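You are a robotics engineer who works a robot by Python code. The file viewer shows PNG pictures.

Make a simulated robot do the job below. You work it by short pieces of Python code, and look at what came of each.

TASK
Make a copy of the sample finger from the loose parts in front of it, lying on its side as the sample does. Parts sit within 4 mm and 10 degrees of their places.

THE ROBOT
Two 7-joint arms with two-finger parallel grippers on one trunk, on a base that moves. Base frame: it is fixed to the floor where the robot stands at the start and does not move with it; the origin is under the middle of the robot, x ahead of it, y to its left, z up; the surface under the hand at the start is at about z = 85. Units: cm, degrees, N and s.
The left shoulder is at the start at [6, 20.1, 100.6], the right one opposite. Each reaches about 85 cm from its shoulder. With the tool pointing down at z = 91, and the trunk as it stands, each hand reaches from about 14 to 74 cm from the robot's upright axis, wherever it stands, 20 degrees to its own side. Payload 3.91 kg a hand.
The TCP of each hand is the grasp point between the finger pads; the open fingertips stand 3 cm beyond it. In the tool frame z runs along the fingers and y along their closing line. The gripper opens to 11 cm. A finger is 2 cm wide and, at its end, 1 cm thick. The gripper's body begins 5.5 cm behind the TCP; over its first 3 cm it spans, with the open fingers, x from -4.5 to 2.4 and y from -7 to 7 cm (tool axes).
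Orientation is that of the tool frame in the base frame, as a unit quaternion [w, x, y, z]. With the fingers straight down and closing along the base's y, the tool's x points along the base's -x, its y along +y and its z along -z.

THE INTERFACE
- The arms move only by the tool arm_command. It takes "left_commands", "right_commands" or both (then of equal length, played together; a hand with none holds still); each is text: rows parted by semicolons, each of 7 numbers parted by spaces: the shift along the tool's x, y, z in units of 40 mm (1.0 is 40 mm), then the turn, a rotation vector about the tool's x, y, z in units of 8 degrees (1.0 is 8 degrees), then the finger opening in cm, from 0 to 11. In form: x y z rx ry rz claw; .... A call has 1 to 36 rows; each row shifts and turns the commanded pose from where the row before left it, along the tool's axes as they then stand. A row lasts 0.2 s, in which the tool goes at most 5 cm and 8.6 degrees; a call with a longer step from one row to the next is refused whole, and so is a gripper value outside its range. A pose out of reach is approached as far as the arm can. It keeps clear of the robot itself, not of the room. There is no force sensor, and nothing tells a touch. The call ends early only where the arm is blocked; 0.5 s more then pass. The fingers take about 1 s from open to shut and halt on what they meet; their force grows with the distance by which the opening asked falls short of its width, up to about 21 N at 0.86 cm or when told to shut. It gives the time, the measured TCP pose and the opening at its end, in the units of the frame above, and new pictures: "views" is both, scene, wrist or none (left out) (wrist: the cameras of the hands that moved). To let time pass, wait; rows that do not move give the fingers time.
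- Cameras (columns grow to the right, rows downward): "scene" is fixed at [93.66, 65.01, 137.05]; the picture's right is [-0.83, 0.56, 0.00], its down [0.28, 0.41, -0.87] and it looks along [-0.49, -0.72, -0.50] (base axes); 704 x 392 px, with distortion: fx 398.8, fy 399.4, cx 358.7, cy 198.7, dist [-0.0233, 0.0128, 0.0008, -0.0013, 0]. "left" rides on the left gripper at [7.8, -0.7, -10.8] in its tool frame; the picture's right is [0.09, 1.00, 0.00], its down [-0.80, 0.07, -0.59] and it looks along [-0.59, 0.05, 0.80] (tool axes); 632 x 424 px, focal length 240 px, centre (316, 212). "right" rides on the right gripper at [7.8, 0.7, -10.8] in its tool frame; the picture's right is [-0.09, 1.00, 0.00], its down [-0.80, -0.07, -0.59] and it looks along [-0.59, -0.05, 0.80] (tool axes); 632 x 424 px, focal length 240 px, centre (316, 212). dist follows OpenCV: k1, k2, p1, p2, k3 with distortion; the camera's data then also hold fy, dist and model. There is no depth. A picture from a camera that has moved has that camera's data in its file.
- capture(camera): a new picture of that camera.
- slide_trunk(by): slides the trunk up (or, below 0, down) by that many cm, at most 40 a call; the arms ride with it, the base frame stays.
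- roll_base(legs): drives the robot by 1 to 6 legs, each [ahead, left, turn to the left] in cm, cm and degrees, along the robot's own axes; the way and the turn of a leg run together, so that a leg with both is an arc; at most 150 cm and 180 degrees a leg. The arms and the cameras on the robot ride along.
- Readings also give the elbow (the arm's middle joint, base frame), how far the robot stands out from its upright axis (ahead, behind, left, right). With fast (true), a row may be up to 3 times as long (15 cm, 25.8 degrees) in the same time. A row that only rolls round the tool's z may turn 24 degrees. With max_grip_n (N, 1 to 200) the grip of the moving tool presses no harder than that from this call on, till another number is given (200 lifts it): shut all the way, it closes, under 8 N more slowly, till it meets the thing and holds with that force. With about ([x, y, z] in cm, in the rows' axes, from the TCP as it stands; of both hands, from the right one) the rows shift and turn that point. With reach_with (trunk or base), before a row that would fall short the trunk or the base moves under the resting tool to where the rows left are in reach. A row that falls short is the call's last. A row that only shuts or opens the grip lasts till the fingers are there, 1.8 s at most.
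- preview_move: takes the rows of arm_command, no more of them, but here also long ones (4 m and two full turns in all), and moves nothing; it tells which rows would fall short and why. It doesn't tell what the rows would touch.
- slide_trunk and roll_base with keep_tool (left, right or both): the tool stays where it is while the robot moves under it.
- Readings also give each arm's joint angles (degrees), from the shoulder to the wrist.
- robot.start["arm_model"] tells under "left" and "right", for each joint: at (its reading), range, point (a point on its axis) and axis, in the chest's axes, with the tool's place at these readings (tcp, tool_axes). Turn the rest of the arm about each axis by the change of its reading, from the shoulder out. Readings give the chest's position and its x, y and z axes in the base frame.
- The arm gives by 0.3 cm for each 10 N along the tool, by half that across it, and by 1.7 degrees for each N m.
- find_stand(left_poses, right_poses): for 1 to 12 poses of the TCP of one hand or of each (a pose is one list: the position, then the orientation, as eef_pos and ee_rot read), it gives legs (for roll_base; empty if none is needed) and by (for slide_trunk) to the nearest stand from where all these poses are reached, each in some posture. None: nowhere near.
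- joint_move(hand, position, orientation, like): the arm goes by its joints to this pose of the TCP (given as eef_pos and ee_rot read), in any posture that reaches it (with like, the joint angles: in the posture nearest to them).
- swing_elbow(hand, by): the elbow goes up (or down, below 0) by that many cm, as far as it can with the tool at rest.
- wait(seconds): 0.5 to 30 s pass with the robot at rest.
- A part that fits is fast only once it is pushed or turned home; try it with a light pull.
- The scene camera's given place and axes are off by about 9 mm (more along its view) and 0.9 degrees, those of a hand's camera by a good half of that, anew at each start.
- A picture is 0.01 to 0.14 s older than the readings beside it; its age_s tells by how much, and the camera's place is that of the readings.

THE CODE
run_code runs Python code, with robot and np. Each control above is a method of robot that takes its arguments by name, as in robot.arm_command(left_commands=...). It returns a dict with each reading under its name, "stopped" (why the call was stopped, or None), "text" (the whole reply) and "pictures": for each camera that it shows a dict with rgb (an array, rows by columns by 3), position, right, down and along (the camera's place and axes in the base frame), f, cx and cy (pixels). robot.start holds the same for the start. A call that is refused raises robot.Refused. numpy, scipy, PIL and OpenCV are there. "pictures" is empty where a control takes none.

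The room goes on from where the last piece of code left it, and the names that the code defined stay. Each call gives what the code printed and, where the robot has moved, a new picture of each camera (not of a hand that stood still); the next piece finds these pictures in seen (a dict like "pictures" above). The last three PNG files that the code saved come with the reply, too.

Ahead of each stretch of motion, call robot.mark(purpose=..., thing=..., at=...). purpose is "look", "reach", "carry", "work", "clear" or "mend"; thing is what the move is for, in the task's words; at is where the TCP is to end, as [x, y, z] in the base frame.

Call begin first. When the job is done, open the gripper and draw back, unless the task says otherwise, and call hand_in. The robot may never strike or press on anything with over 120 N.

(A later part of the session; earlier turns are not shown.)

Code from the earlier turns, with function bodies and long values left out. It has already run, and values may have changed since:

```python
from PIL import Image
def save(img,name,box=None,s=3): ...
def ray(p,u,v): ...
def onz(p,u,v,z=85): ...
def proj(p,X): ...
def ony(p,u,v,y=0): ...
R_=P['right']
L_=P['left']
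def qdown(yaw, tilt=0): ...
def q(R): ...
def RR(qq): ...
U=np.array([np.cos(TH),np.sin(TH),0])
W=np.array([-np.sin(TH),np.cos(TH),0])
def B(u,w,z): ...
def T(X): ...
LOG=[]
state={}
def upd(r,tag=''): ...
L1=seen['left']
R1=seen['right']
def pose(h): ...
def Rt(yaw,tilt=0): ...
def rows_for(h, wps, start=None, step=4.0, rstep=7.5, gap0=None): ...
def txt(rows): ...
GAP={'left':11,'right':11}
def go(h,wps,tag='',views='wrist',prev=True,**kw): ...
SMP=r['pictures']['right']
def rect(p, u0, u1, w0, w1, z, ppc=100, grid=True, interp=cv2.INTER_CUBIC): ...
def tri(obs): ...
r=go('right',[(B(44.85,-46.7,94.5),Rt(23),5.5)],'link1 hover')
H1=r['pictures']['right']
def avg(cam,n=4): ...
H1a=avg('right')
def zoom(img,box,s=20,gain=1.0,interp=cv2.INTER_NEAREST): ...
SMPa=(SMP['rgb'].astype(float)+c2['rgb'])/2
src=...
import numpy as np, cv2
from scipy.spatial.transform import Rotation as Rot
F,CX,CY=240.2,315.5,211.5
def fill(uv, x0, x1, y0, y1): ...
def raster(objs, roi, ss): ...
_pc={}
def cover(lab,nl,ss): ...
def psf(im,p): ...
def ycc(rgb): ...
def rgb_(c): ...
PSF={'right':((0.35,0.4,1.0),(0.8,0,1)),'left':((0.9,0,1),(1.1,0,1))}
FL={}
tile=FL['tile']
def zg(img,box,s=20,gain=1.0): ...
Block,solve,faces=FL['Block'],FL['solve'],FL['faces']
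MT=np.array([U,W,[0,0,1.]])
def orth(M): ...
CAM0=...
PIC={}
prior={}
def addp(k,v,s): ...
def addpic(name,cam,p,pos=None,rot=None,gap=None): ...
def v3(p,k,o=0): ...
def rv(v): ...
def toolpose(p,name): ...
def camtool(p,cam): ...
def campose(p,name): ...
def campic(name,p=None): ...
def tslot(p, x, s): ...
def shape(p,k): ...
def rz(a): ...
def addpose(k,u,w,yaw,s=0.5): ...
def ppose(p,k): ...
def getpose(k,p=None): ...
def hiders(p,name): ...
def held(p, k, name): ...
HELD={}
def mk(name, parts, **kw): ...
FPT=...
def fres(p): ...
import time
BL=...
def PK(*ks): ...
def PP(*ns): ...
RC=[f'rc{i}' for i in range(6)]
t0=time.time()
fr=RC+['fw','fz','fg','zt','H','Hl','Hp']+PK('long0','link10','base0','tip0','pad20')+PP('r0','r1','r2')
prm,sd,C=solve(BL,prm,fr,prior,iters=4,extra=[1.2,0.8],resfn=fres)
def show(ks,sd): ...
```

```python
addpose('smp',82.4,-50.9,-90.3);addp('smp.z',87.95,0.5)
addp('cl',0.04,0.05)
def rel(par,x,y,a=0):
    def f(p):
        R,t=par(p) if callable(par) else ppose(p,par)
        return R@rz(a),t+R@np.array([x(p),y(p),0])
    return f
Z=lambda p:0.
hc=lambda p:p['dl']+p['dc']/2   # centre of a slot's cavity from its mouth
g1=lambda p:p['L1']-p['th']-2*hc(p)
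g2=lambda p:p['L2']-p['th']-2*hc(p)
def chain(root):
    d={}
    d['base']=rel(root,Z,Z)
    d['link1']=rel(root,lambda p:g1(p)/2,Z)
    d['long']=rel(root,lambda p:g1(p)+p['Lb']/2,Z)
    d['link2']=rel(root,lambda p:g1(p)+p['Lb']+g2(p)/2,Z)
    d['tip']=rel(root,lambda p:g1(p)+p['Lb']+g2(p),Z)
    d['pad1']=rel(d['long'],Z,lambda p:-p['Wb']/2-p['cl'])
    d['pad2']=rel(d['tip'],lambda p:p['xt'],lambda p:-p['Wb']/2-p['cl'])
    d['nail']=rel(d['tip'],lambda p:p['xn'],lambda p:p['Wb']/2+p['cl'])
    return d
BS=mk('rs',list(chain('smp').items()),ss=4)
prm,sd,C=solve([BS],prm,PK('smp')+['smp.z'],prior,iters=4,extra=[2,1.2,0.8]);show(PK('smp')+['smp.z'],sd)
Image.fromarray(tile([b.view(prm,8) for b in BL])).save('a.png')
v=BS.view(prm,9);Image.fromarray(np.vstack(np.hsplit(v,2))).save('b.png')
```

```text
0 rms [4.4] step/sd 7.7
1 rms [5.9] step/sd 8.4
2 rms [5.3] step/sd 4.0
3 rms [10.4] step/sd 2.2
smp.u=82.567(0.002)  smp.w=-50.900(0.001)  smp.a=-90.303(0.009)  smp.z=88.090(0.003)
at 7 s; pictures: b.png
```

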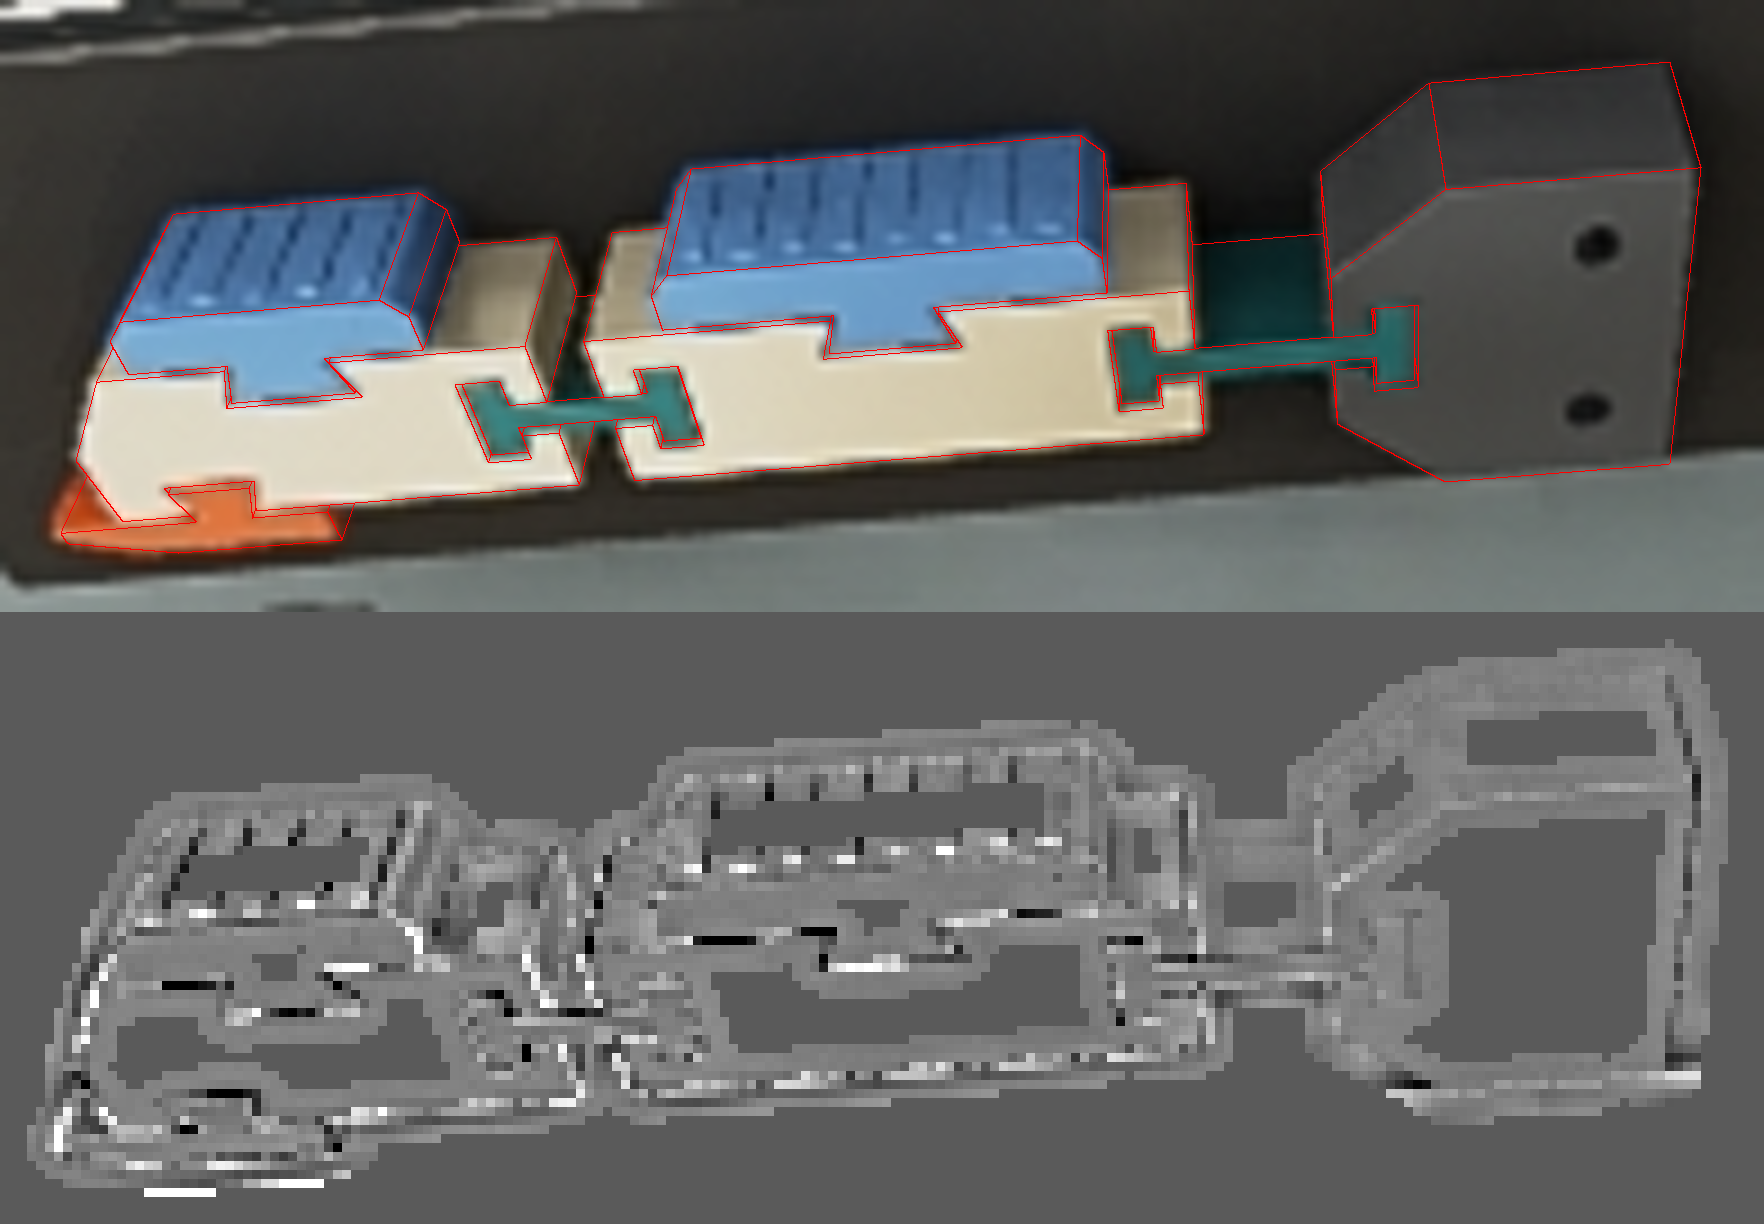

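```python
SH=['H','wn','dl','wc','dc','Lb','Wb','dm','df','dd','L1','L2','wh','th','tw','Hl','Lk','Wk','ck','ek','Lt','xt','t1','t2','t3','xn','nm','nf','nd','P1','P2','pt','pc','pm','pf','pd','Hp','n1','n2','n3','n4','nt','qm','qf','qd','Hn','cl']
fr=RC+['fw','fz','fg','zt']+SH+PK('long0','link10','base0','tip0','pad20','smp')+['smp.z']+PP('r0','r1','r2','rs')
t0=time.time()
prm,sd,C=solve(BL+[BS],prm,fr,prior,iters=4,resfn=fres);print(time.time()-t0)
show(fr,sd)
Image.fromarray(tile([b.view(prm,8) for b in BL])).save('a1.png')
v=BS.view(prm,9);Image.fromarray(np.vstack(np.hsplit(v,2))).save('b.png')
```

```text
0 rms [7.9, 6.9, 6.5, 9.7, 7.0, 5.3, 3.3, 3.3, 8.5, 5.0, 4.3, 10.3] step/sd 6.6
1 rms [7.7, 6.6, 6.3, 8.9, 6.7, 4.5, 3.1, 3.3, 7.6, 4.7, 4.1, 9.6] step/sd 4.1
2 rms [7.7, 6.5, 6.3, 8.9, 6.5, 4.4, 3.1, 3.3, 7.4, 4.7, 4.0, 9.2] step/sd 2.4
3 rms [7.6, 6.5, 6.3, 8.8, 6.5, 4.3, 3.1, 3.2, 7.3, 4.7, 4.0, 9.1] step/sd 2.4
52.9974365234375
rc0=-0.059(0.005)  rc1=0.451(0.004)  rc2=-0.139(0.008)  rc3=0.064(0.007)  rc4=-0.003(0.008)  rc5=-0.012(0.010)  fw=0.979(0.011)  fz=2.973(0.021)  fg=0.049(0.010)  zt=84.955(0.026)  H=1.930(0.003)  wn=0.415(0.003)  dl=0.406(0.001)  wc=1.009(0.004)  dc=0.464(0.002)  Lb=6.205(0.002)  Wb=1.815(0.002)  dm=1.130(0.007)  df=1.468(0.009)  dd=0.434(0.002)  L1=3.051(0.004)  L2=2.253(0.003)  wh=0.915(0.005)  th=0.386(0.002)  tw=0.335(0.004)  Hl=1.899(0.004)  Lk=3.601(0.005)  Wk=3.597(0.008)  ck=1.195(0.013)  ek=1.777(0.018)  Lt=5.203(0.007)  xt=2.599(0.004)  t1=4.583(0.005)  t2=0.011(0.011)  t3=5.189(0.008)  xn=3.986(0.009)  nm=0.716(0.023)  nf=1.106(0.022)  nd=0.443(0.010)  P1=4.576(0.009)  P2=3.185(0.009)  pt=0.634(0.004)  pc=0.212(0.006)  pm=0.941(0.025)  pf=1.342(0.023)  pd=0.428(0.007)  Hp=1.942(0.005)  n1=1.067(0.013)  n2=1.993(0.013)  n3=0.176(0.011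)  n4=0.833(0.028)  nt=0.443(0.008)  qm=0.653(0.053)  qf=0.861(0.084)  qd=0.403(0.029)  Hn=1.903(0.011)  cl=0.040(0.004)  long0.u=45.323(0.024)  long0.w=-32.369(0.024)  long0.a=-2.906(0.031)  link10.u=45.000(0.024)  link10.w=-46.496(0.024)  link10.a=-65.810(0.094)  base0.u=48.257(0.026)  base0.w=-12.653(0.026)  base0.a=-92.016(0.112)  tip0.u=62.704(0.027)  tip0.w=-25.548(0.025)  tip0.a=-138.519(0.105)  pad20.u=60.033(0.027)  pad20.w=-19.508(0.026)  pad20.a=177.679(0.324)  smp.u=82.565(0.040)  smp.w=-50.935(0.040)  smp.a=-90.228(0.017)  smp.z=88.102(0.040)  r0_0=0.005(0.025)  r0_1=0.033(0.024)  r0_2=0.062(0.025)  r0_3=-0.073(0.024)  r0_4=-0.012(0.030)  r0_5=-0.079(0.021)  r1_0=-0.006(0.025)  r1_1=-0.044(0.024)  r1_2=-0.030(0.024)  r1_3=-0.064(0.016)  r1_4=0.055(0.029)  r1_5=0.022(0.018)  r2_0=-0.001(0.024)  r2_1=0.014(0.024)  r2_2=-0.032(0.024)  r2_3=-0.028(0.013)  r2_4=-0.069(0.029)  r2_5=0.040(0.018)  rs_0=-0.001(0.040)  rs_1=0.000(0.040)  rs_2=-0.001(0.040)  rs_3=0.006(0.012)  rs_4=-0.039(0.022)  rs_5=-0.030(0.019)
at 7 s; pictures: b.png
```

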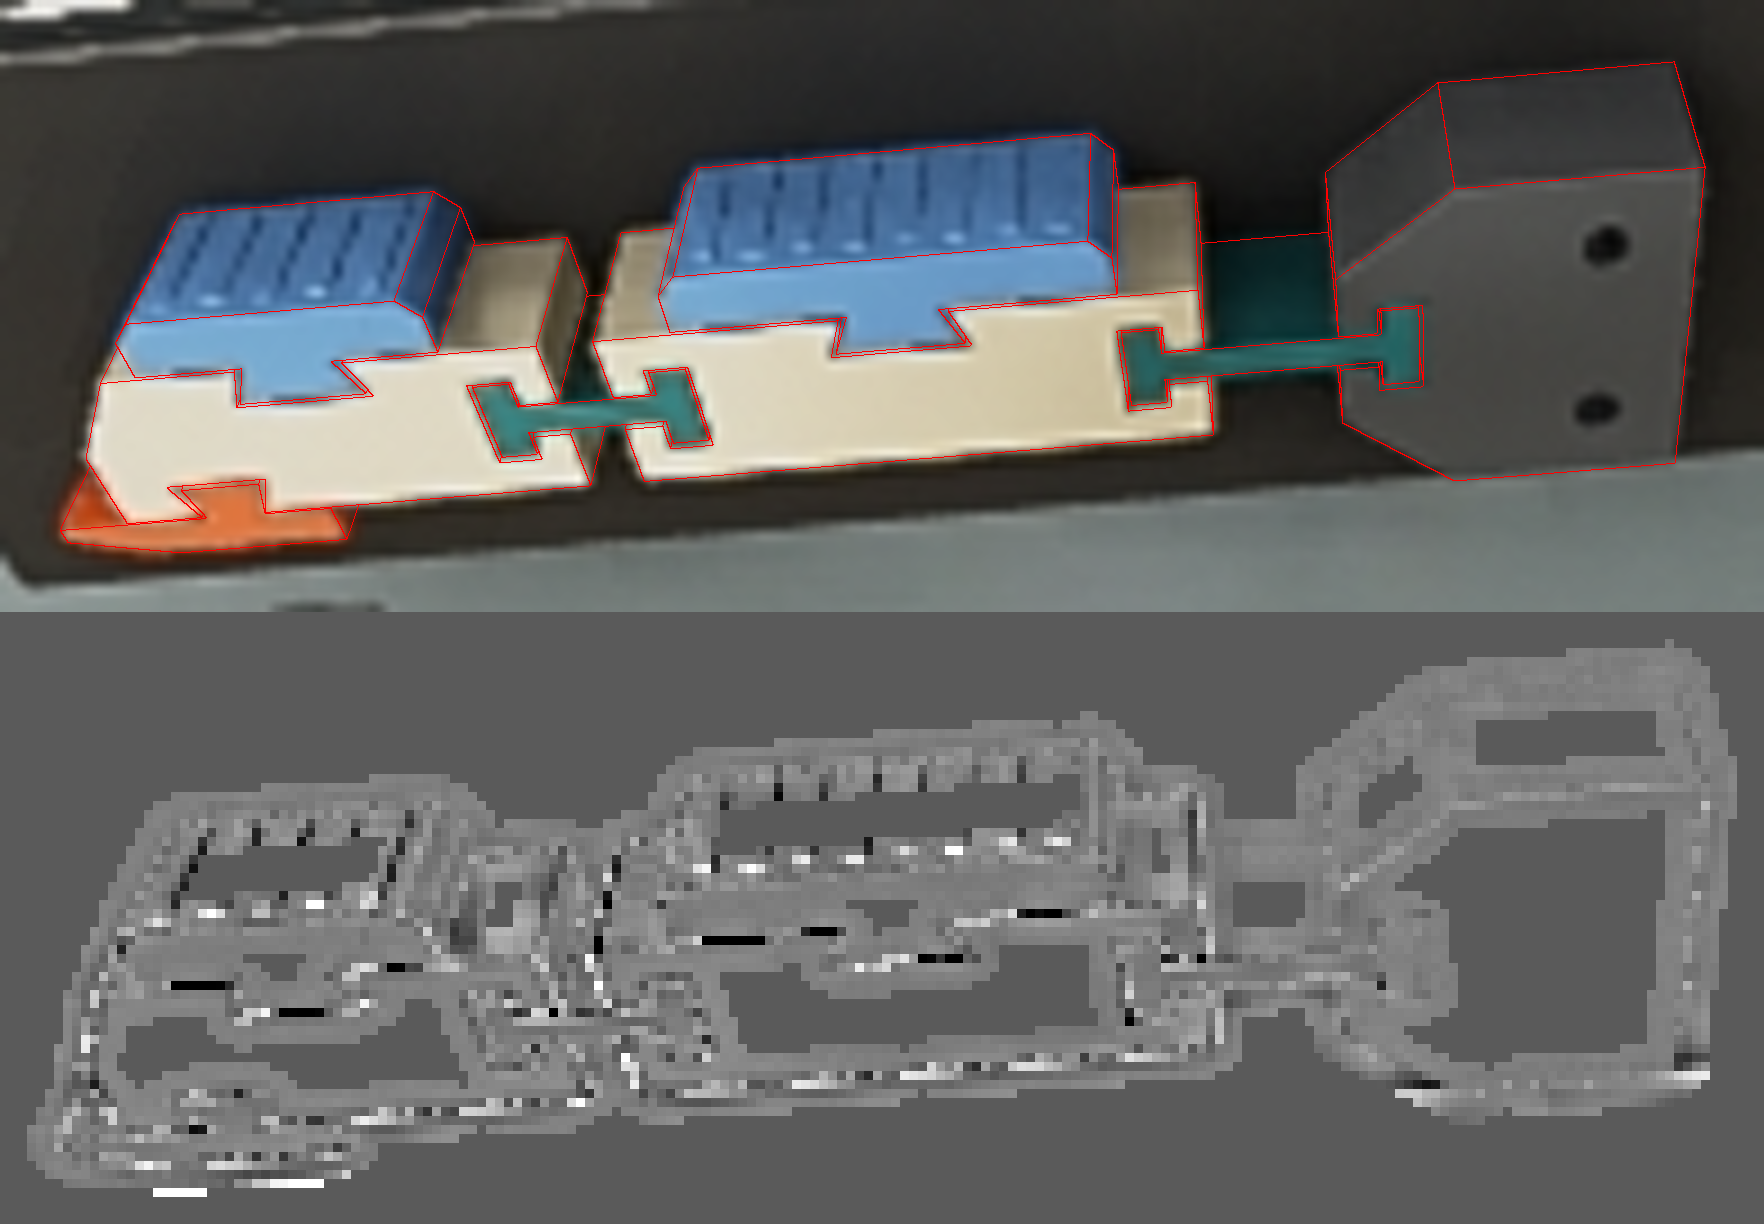

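```python
def Rtab(R): return Rot.from_matrix(MT.T@R)
def snap(name,h,n=3):
    p=avg(h,n); addpic(name,h,p,state[h+'_eef_pos'],state[h+'_ee_rot'],state[h+'_finger_gap']); return p
def est(name):
    R,t=toolpose(prm,name); return MT.T@t,Rtab(R)
def grip(h,g,**kw):
    r=robot.arm_command(**{h+'_commands':'0 0 0 0 0 0 %.3f'%g},views='none',**kw); GAP[h]=g; upd(r)
    print('grip t',r['time'],r['stopped'],'gap',r[h+'_finger_gap'],'pos',T(r[h+'_eef_pos']).round(2)); return r
ZTOP=prm['zt']+prm['H']
u,w,a=getpose('link10')
robot.mark(purpose='reach',thing='long link',at=list(B(u,w,ZTOP+2.4)))
r=go('right',[(B(u,w,ZTOP+4.2),Rt(a+90),4.3,2.0),(B(u,w,ZTOP+2.4),Rt(a+90),4.3,1.0)],'link1 down',start=est('r2'),views='none')
p=snap('r3','right')
b=mk('r3',[('link1','link10')]);BL.append(b)
prm,sd,C=solve([b],prm,PP('r3'),prior,iters=3,extra=[0.8]);show(PP('r3'),sd)
R,t=toolpose(prm,'r3');print('link in tool',R.T@(ppose(prm,'link10')[1]-t))
Image.fromarray(tile([b.view(prm,12,1.3)])).save('a1.png')
```

```text
link1 down t 8.1 stopped None pos [ 45.19 -46.59  89.42] err [ 0.19 -0.09  0.14] rot err [-0.05  0.57  0.31] gap 4.31 j [6.9, 7.0, -24.6, 119.7, -20.7, 45.5, -41.8]
0 rms [2.9] step/sd 1.9
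1 rms [4.2] step/sd 1.2
2 rms [4.1] step/sd 0.2
r3_0=0.037(0.010)  r3_1=0.021(0.005)  r3_2=0.016(0.018)  r3_3=-0.034(0.059)  r3_4=-0.005(0.059)  r3_5=0.013(0.061)
link in tool [0.13196416 0.19837666 4.43666343]
at 8 s; pictures: scene, right, a1.png
```

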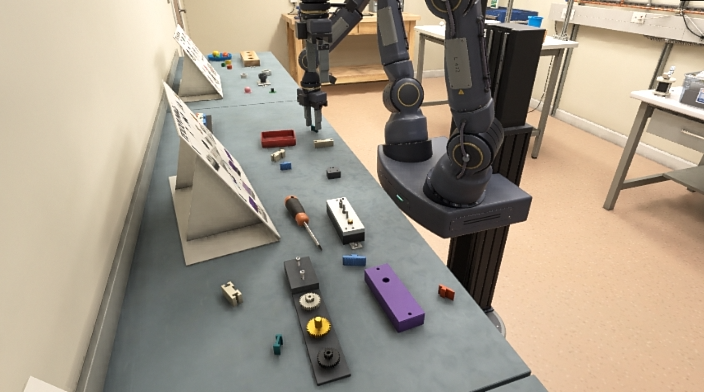

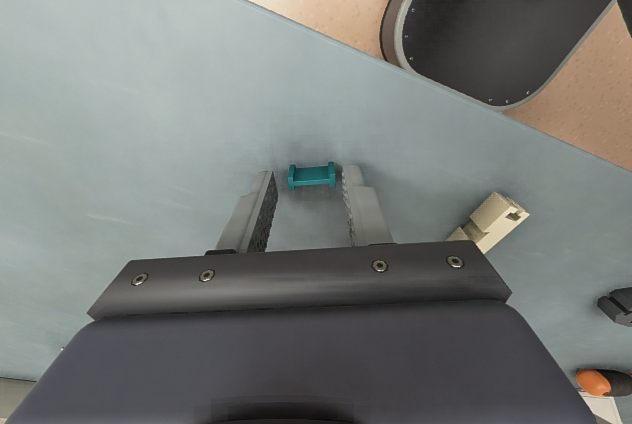

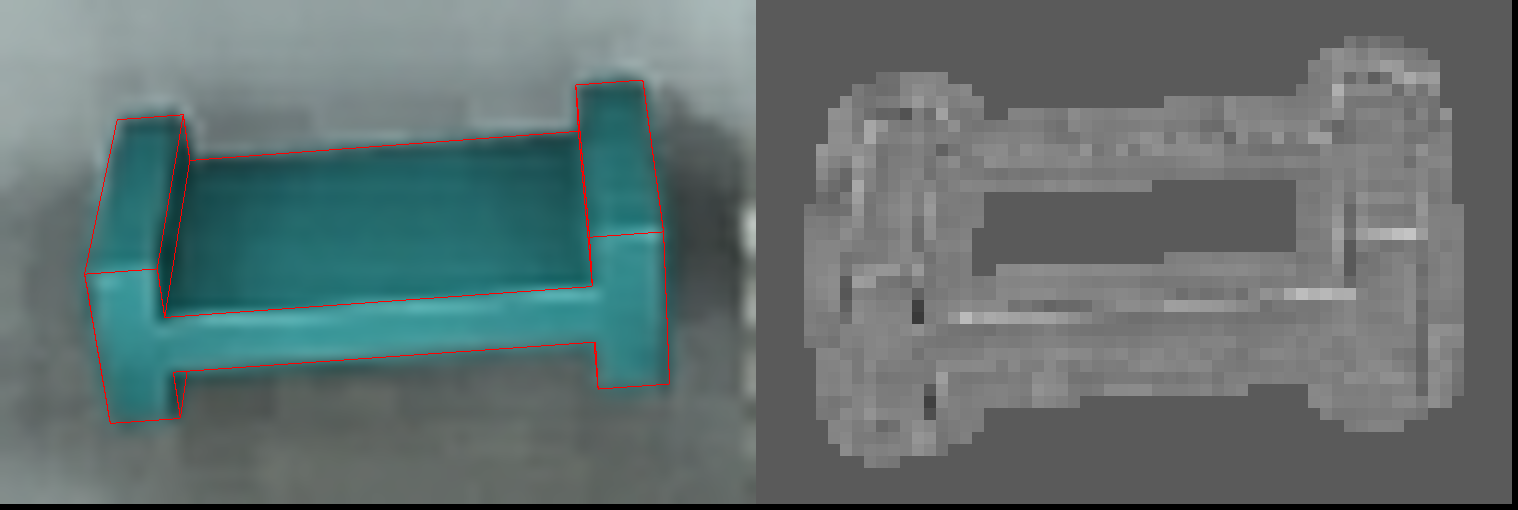

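```python
def raw(h,rows,tag='',**kw):
    p0,R0=pose(h)
    r=robot.arm_command(**{h+'_commands':txt(rows)},views='none',**kw);GAP[h]=rows[-1][6];upd(r)
    p,R=pose(h)
    print(tag,'t',r['time'],r['stopped'],'gap',r[h+'_finger_gap'],'pos',T(p).round(2),'moved(tool)',R0.inv().apply(p-p0).round(3),np.degrees((R0.inv()*R).as_rotvec()).round(2),'j',r[h+'_joint angles']);return r
r=raw('right',[[0.1/4,0.18/4,0.15/4,0,0,0,4.3],[0,0,0,0,0,0,0]],'close')
snap('r4','right')
def sethold(k,name,posekey,s=0.15,sa=0.03):
    R,t=toolpose(prm,name);Rp,tp=ppose(prm,posekey);HELD[k]=(R.T@Rp,R.T@(tp-t))
    for i in range(6): addp(f'{k}.h{i}',0.,s if i<3 else sa)
def HK(k): return [f'{k}.h{i}' for i in range(6)]
b1=mk('r4',[('long','long0')])
addpose('link11',*getpose('link10'));b2=mk('r4',[('link1','link11')])
prm,sd,C=solve([b1,b2],prm,PP('r4')+PK('link11'),prior,iters=5,extra=[1.5,0.8]);show(PP('r4')+PK('link11'),sd)
R,t=toolpose(prm,'r4');print('link in tool',R.T@(ppose(prm,'link11')[1]-t))
R3,t3=toolpose(prm,'r3');print('moved',R3.T@(t-t3),np.degrees(cv2.Rodrigues(R3.T@R)[0].ravel()))
Image.fromarray(tile([b2.view(prm,12,1.3),b1.view(prm,8)])).save('a1.png')
```

```text
close t 9.2 None gap 2.95 pos [ 45.25 -46.52  89.24] moved(tool) [-0.089  0.035  0.179] [-0.11 -0.01 -0.  ] j [7.0, 7.2, -24.6, 119.7, -20.5, 45.4, -41.9]
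0 rms [4.8, 3.3] step/sd 3.1
1 rms [4.0, 3.1] step/sd 2.0
2 rms [6.3, 4.4] step/sd 3.0
3 rms [6.2, 4.0] step/sd 0.9
4 rms [6.2, 4.0] step/sd 0.6
r4_0=-0.046(0.010)  r4_1=-0.048(0.009)  r4_2=-0.026(0.010)  r4_3=-0.070(0.035)  r4_4=0.035(0.047)  r4_5=0.098(0.038)  link11.u=45.127(0.011)  link11.w=-46.618(0.009)  link11.a=-65.903(0.174)
link in tool [ 0.06841672 -0.00718466  4.24340334]
moved [-0.01030932  0.03196746  0.19292818] [-0.1324336   0.12826071 -0.11571066]
at 9 s; pictures: scene, right, a1.png
```

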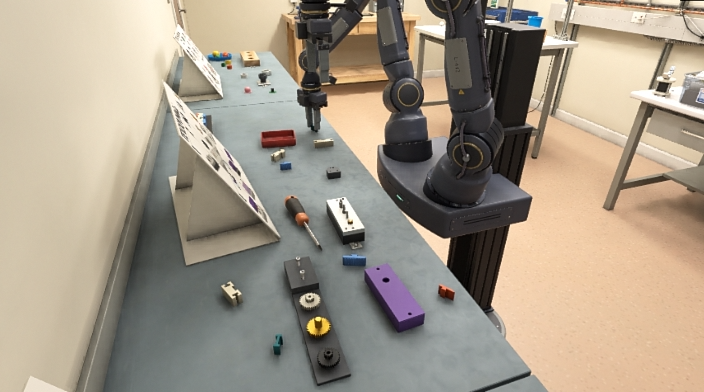

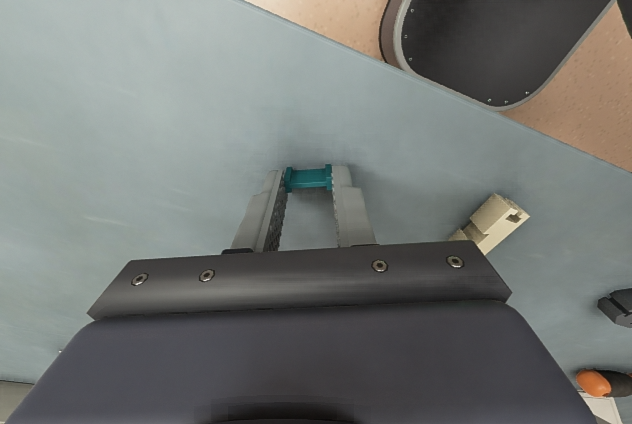

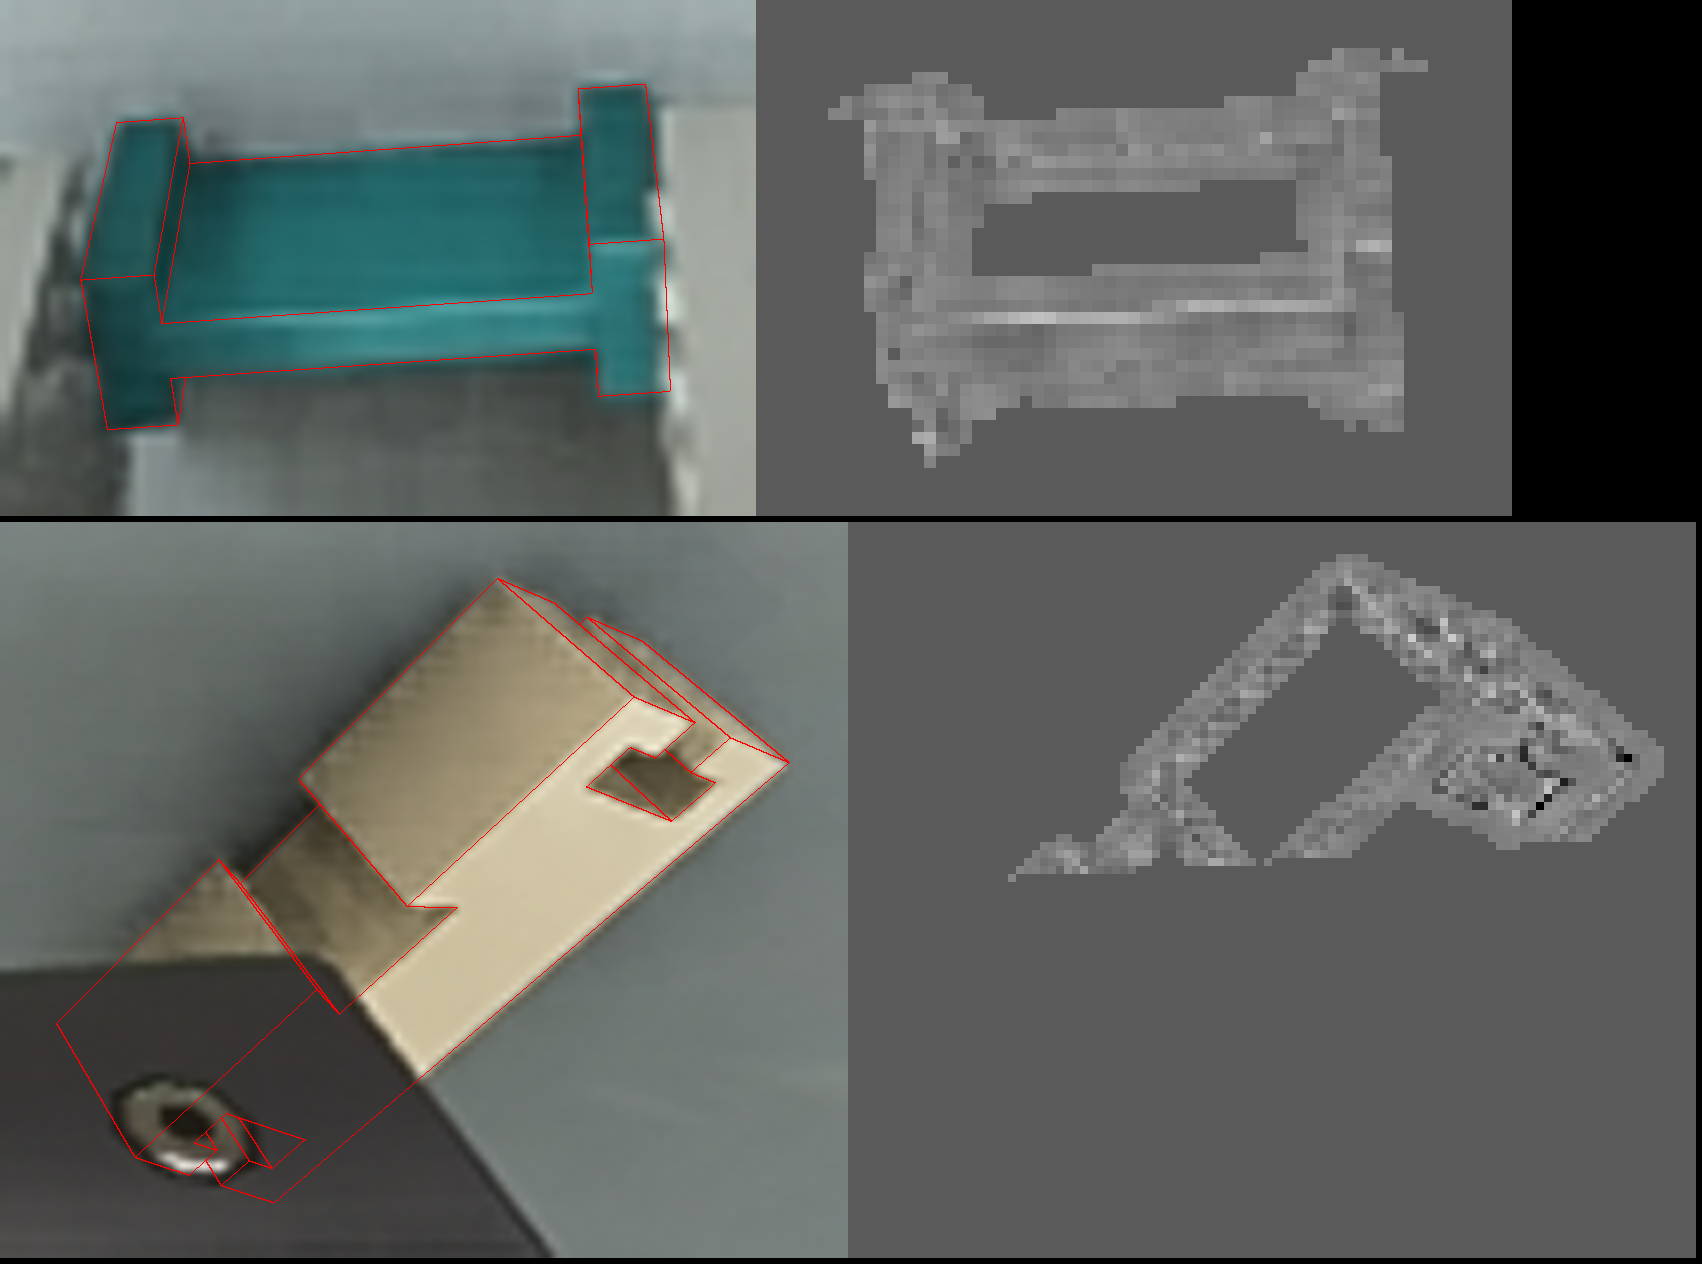

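```python
from scipy.interpolate import PchipInterpolator
from scipy.spatial.transform import Slerp
HIST=[]
def path_rows(start,pts,R1_,gap,vmax=4.2,acc=1.3,rmax=7.5,rspan=(0.05,0.9),gap0=None,gapfrom=0.,vend=0.25,Rvia=None):
    p0,R0=start; P_=np.array([p0]+list(pts),float)
    s=np.r_[0,np.cumsum(np.linalg.norm(np.diff(P_,axis=0),axis=1))]
    f=PchipInterpolator(s,P_,axis=0); ss=np.linspace(0,s[-1],400); Q=f(ss)
    L=np.r_[0,np.cumsum(np.linalg.norm(np.diff(Q,axis=0),axis=1))]
    rvv=(R0.inv()*R1_).as_rotvec() if Rvia is None else Rvia
    ang=np.degrees(np.linalg.norm(rvv))
    for n in range(2,37):
        i=np.arange(n); v=np.minimum(np.minimum(0.6*acc+acc*i,vend*1.0+0.6*acc*(n-1-i)),vmax)
        if v.sum()<L[-1]: continue
        l=np.r_[0,np.cumsum(v)]/v.sum()
        fr_=np.clip((l-rspan[0])/(rspan[1]-rspan[0]),0,1)
        if np.diff(fr_).max()*ang<=rmax: break
    X=np.stack([np.interp(l*L[-1],L,Q[:,k]) for k in range(3)],1)
    rows=[]
    for i in range(n):
        Rc=R0*Rot.from_rotvec(rvv*fr_[i])
        g=gap if (gap0 is None or l[i+1]>=gapfrom) else gap0
        rows.append(list(Rc.inv().apply(X[i+1]-X[i])/4)+list(np.degrees(rvv)*(fr_[i+1]-fr_[i])/8)+[g])
    return rows
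def run(h,rows,target=None,tag='',**kw):
    t=robot.preview_move(**{h+'_commands':txt(rows)})['text']
    if 'every row is in reach' not in t: print('PREVIEW',t); return None
    r=robot.arm_command(**{h+'_commands':txt(rows)},views='none',**kw);GAP[h]=rows[-1][6];upd(r)
    p,R=pose(h);HIST.append((h,tag,rows,dict(state)))
    s=f"{tag} rows {len(rows)} t {r['time']} stop {r['stopped']} gap {r[h+'_finger_gap']} pos {T(p).round(2)}"
    if target is not None: s+=f" err {T(p-target[0]).round(2)} rot {T(np.degrees((R*target[1].inv()).as_rotvec())).round(2)}"
    print(s,'j',r[h+'_joint angles']);return r
def toolfor(k,Rp,tp):
    # tool pose (base frame) that puts held part k at the part pose (table frame)
    Rh,th_=held(prm,k,None);R=Rp@Rh.T;return MT.T@(tp-R@th_),Rtab(R)
sethold('k1','r4','link11')
Rp,tp=chain('base0')['link1'](prm)
pt,Rg=toolfor('k1',Rp,tp+[0,0,prm['H']+0.7])
st=est('r4')
robot.mark(purpose='carry',thing='long link',at=list(pt-[0,0,1.7]))
rows=path_rows(st,[st[0]+[0,0,2.0]+0.3*W,st[0]+[0,0,4.5]+6*W+0.5*U,pt+[0,0,1.8]-5*W,pt+[0,0,0.7]-0.2*W,pt],Rg,0)
r=run('right',rows,(pt,Rg),'carry link1')
p=snap('r5','right');save(p['rgb'],'a1.png',(240,120,400,230),10)
```

```text
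PREVIEW right hand would fall short: row 10, 11, 12 (row 10: the arm would meet the other arm; short by 2.5 cm and 2.0 degrees; the last pose is in reach with the trunk moved by 5.0 cm; with reach_with the robot looks for a place from which the rows are in reach)
at 9 s; pictures: scene, a1.png
```

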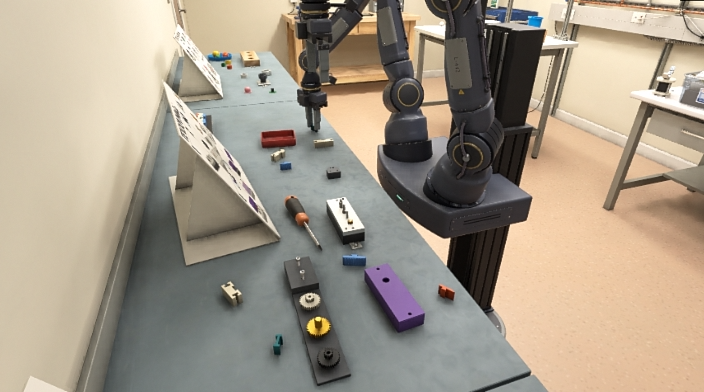

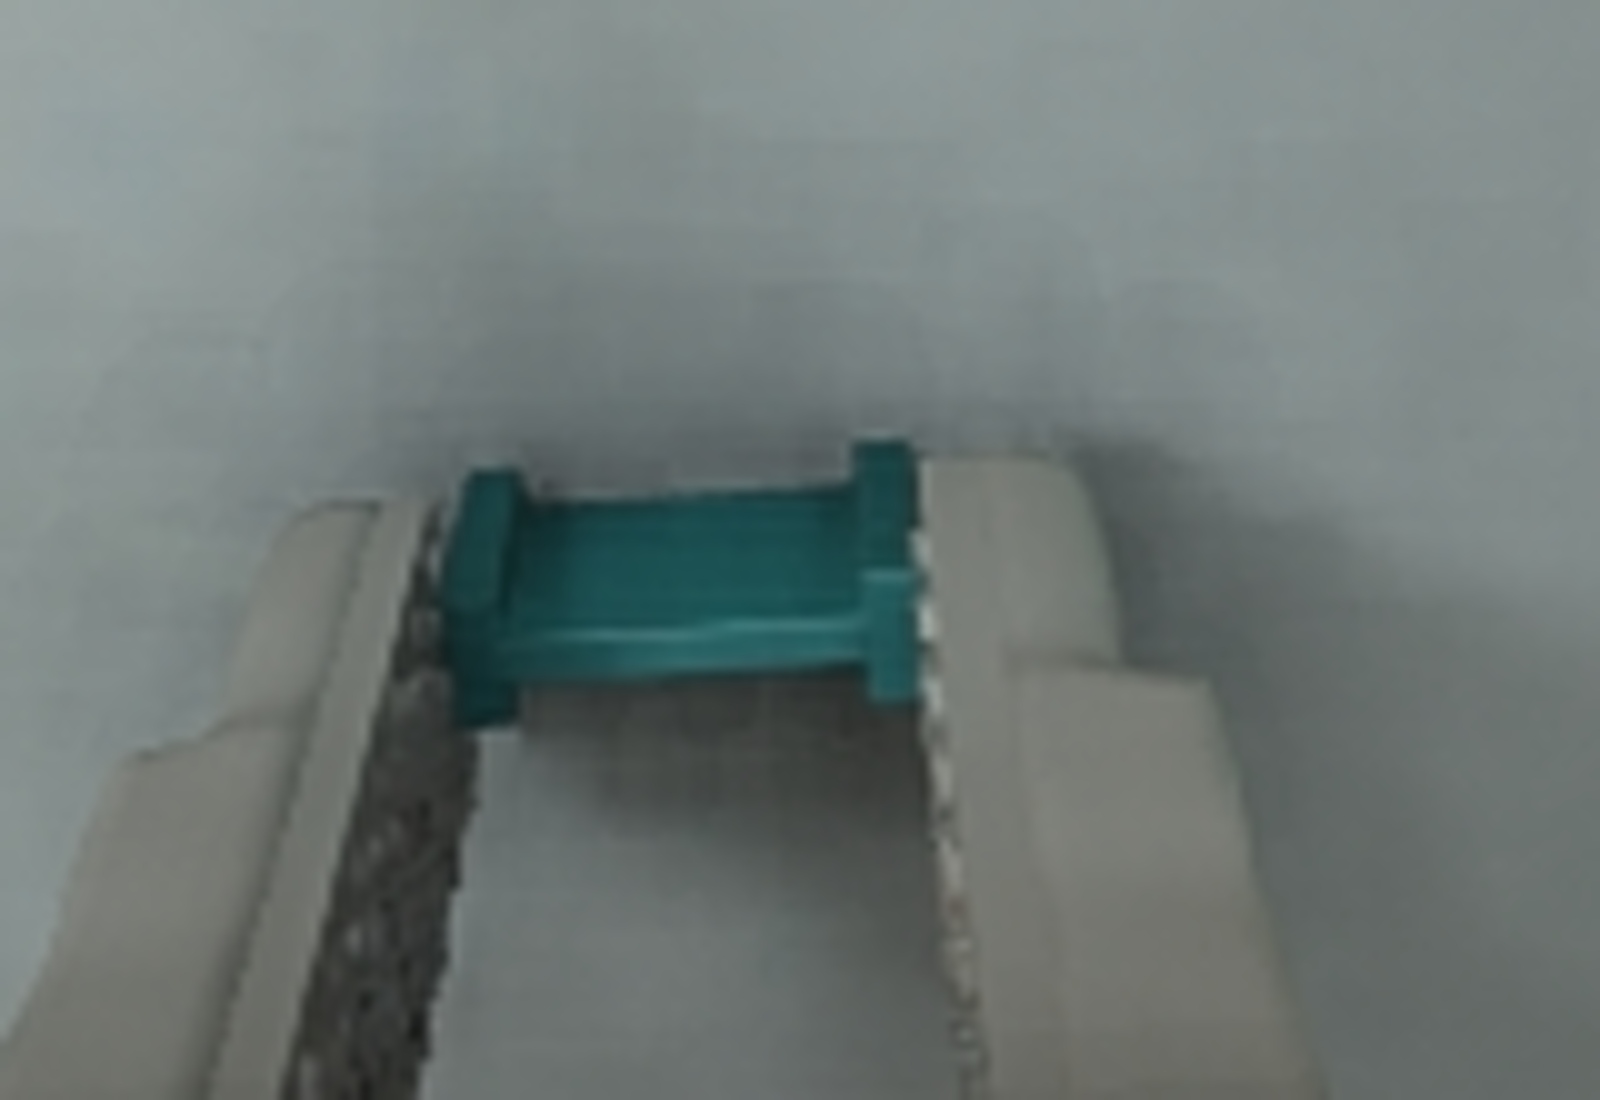

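```python
def pad(a,n,front=False):
    z=[[0,0,0,0,0,0,(a[0] if front else a[-1])[6]]]*(n-len(a)); return z+a if front else a+z
def run2(lr,rr,tl=None,tr=None,tag='',**kw):
    n=max(len(lr),len(rr));lr=pad(lr,n);rr=pad(rr,n)
    t=robot.preview_move(left_commands=txt(lr),right_commands=txt(rr))['text']
    if 'every row is in reach' not in t: print('PREVIEW',t); return None
    r=robot.arm_command(left_commands=txt(lr),right_commands=txt(rr),views='none',**kw);upd(r)
    for h,rows,target in(('left',lr,tl),('right',rr,tr)):
        GAP[h]=rows[-1][6];p,R=pose(h);HIST.append((h,tag,rows,dict(state)))
        s=f"{h} {tag} rows {len(rows)} t {r['time']} stop {r['stopped']} gap {r[h+'_finger_gap']} pos {T(p).round(2)}"
        if target is not None: s+=f" err {T(p-target[0]).round(2)} rot {T(np.degrees((R*target[1].inv()).as_rotvec())).round(2)}"
        print(s,'j',r[h+'_joint angles'])
    return r
addpic('l0','left',L_,robot.start['left_eef_pos'],robot.start['left_ee_rot'],11.02)
addpic('l1','left',L1,[47.43,-22.58,115.73],[-0.001,0.124,0.992,0.001],11.02)
print(T(onz(L1,551,221,86)))
tl=(B(72,42.3,97.5),Rt(-24))
lr=path_rows(pose('left'),[B(60,18,110),tl[0]],tl[1],5.5,vmax=4.7,acc=2.0,vend=0.6)
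print(len(lr),len(rows))
rr=pad(rows,len(lr),front=True) if len(lr)>len(rows) else rows
r=run2(lr,rr,tl,(pt,Rg),'carry link1')
if r:
    p=snap('r5','right');save(p['rgb'],'a1.png',(240,120,400,230),10)
    p=snap('l2','left');save(p['rgb'],'b.png',(0,0,632,260),3)
```

```text
[71.51311072 42.83050088 86.        ]
16 14
left carry link1 rows 16 t 13.4 stop None gap 5.52 pos [71.88 42.3  97.3 ] err [-0.12  0.   -0.2 ] rot [-0.22  0.13  0.12] j [19.0, 49.2, -12.4, 33.4, -8.4, 89.1, -51.2]
right carry link1 rows 16 t 13.4 stop None gap 2.95 pos [ 48.49 -13.23  91.92] err [0.15 0.12 0.09] rot [ 0.05 -0.23 -0.4 ] j [-33.5, 24.3, -2.1, 117.3, -20.6, 51.2, 48.5]
at 13 s; pictures: scene, right, left, a1.png, b.png
```

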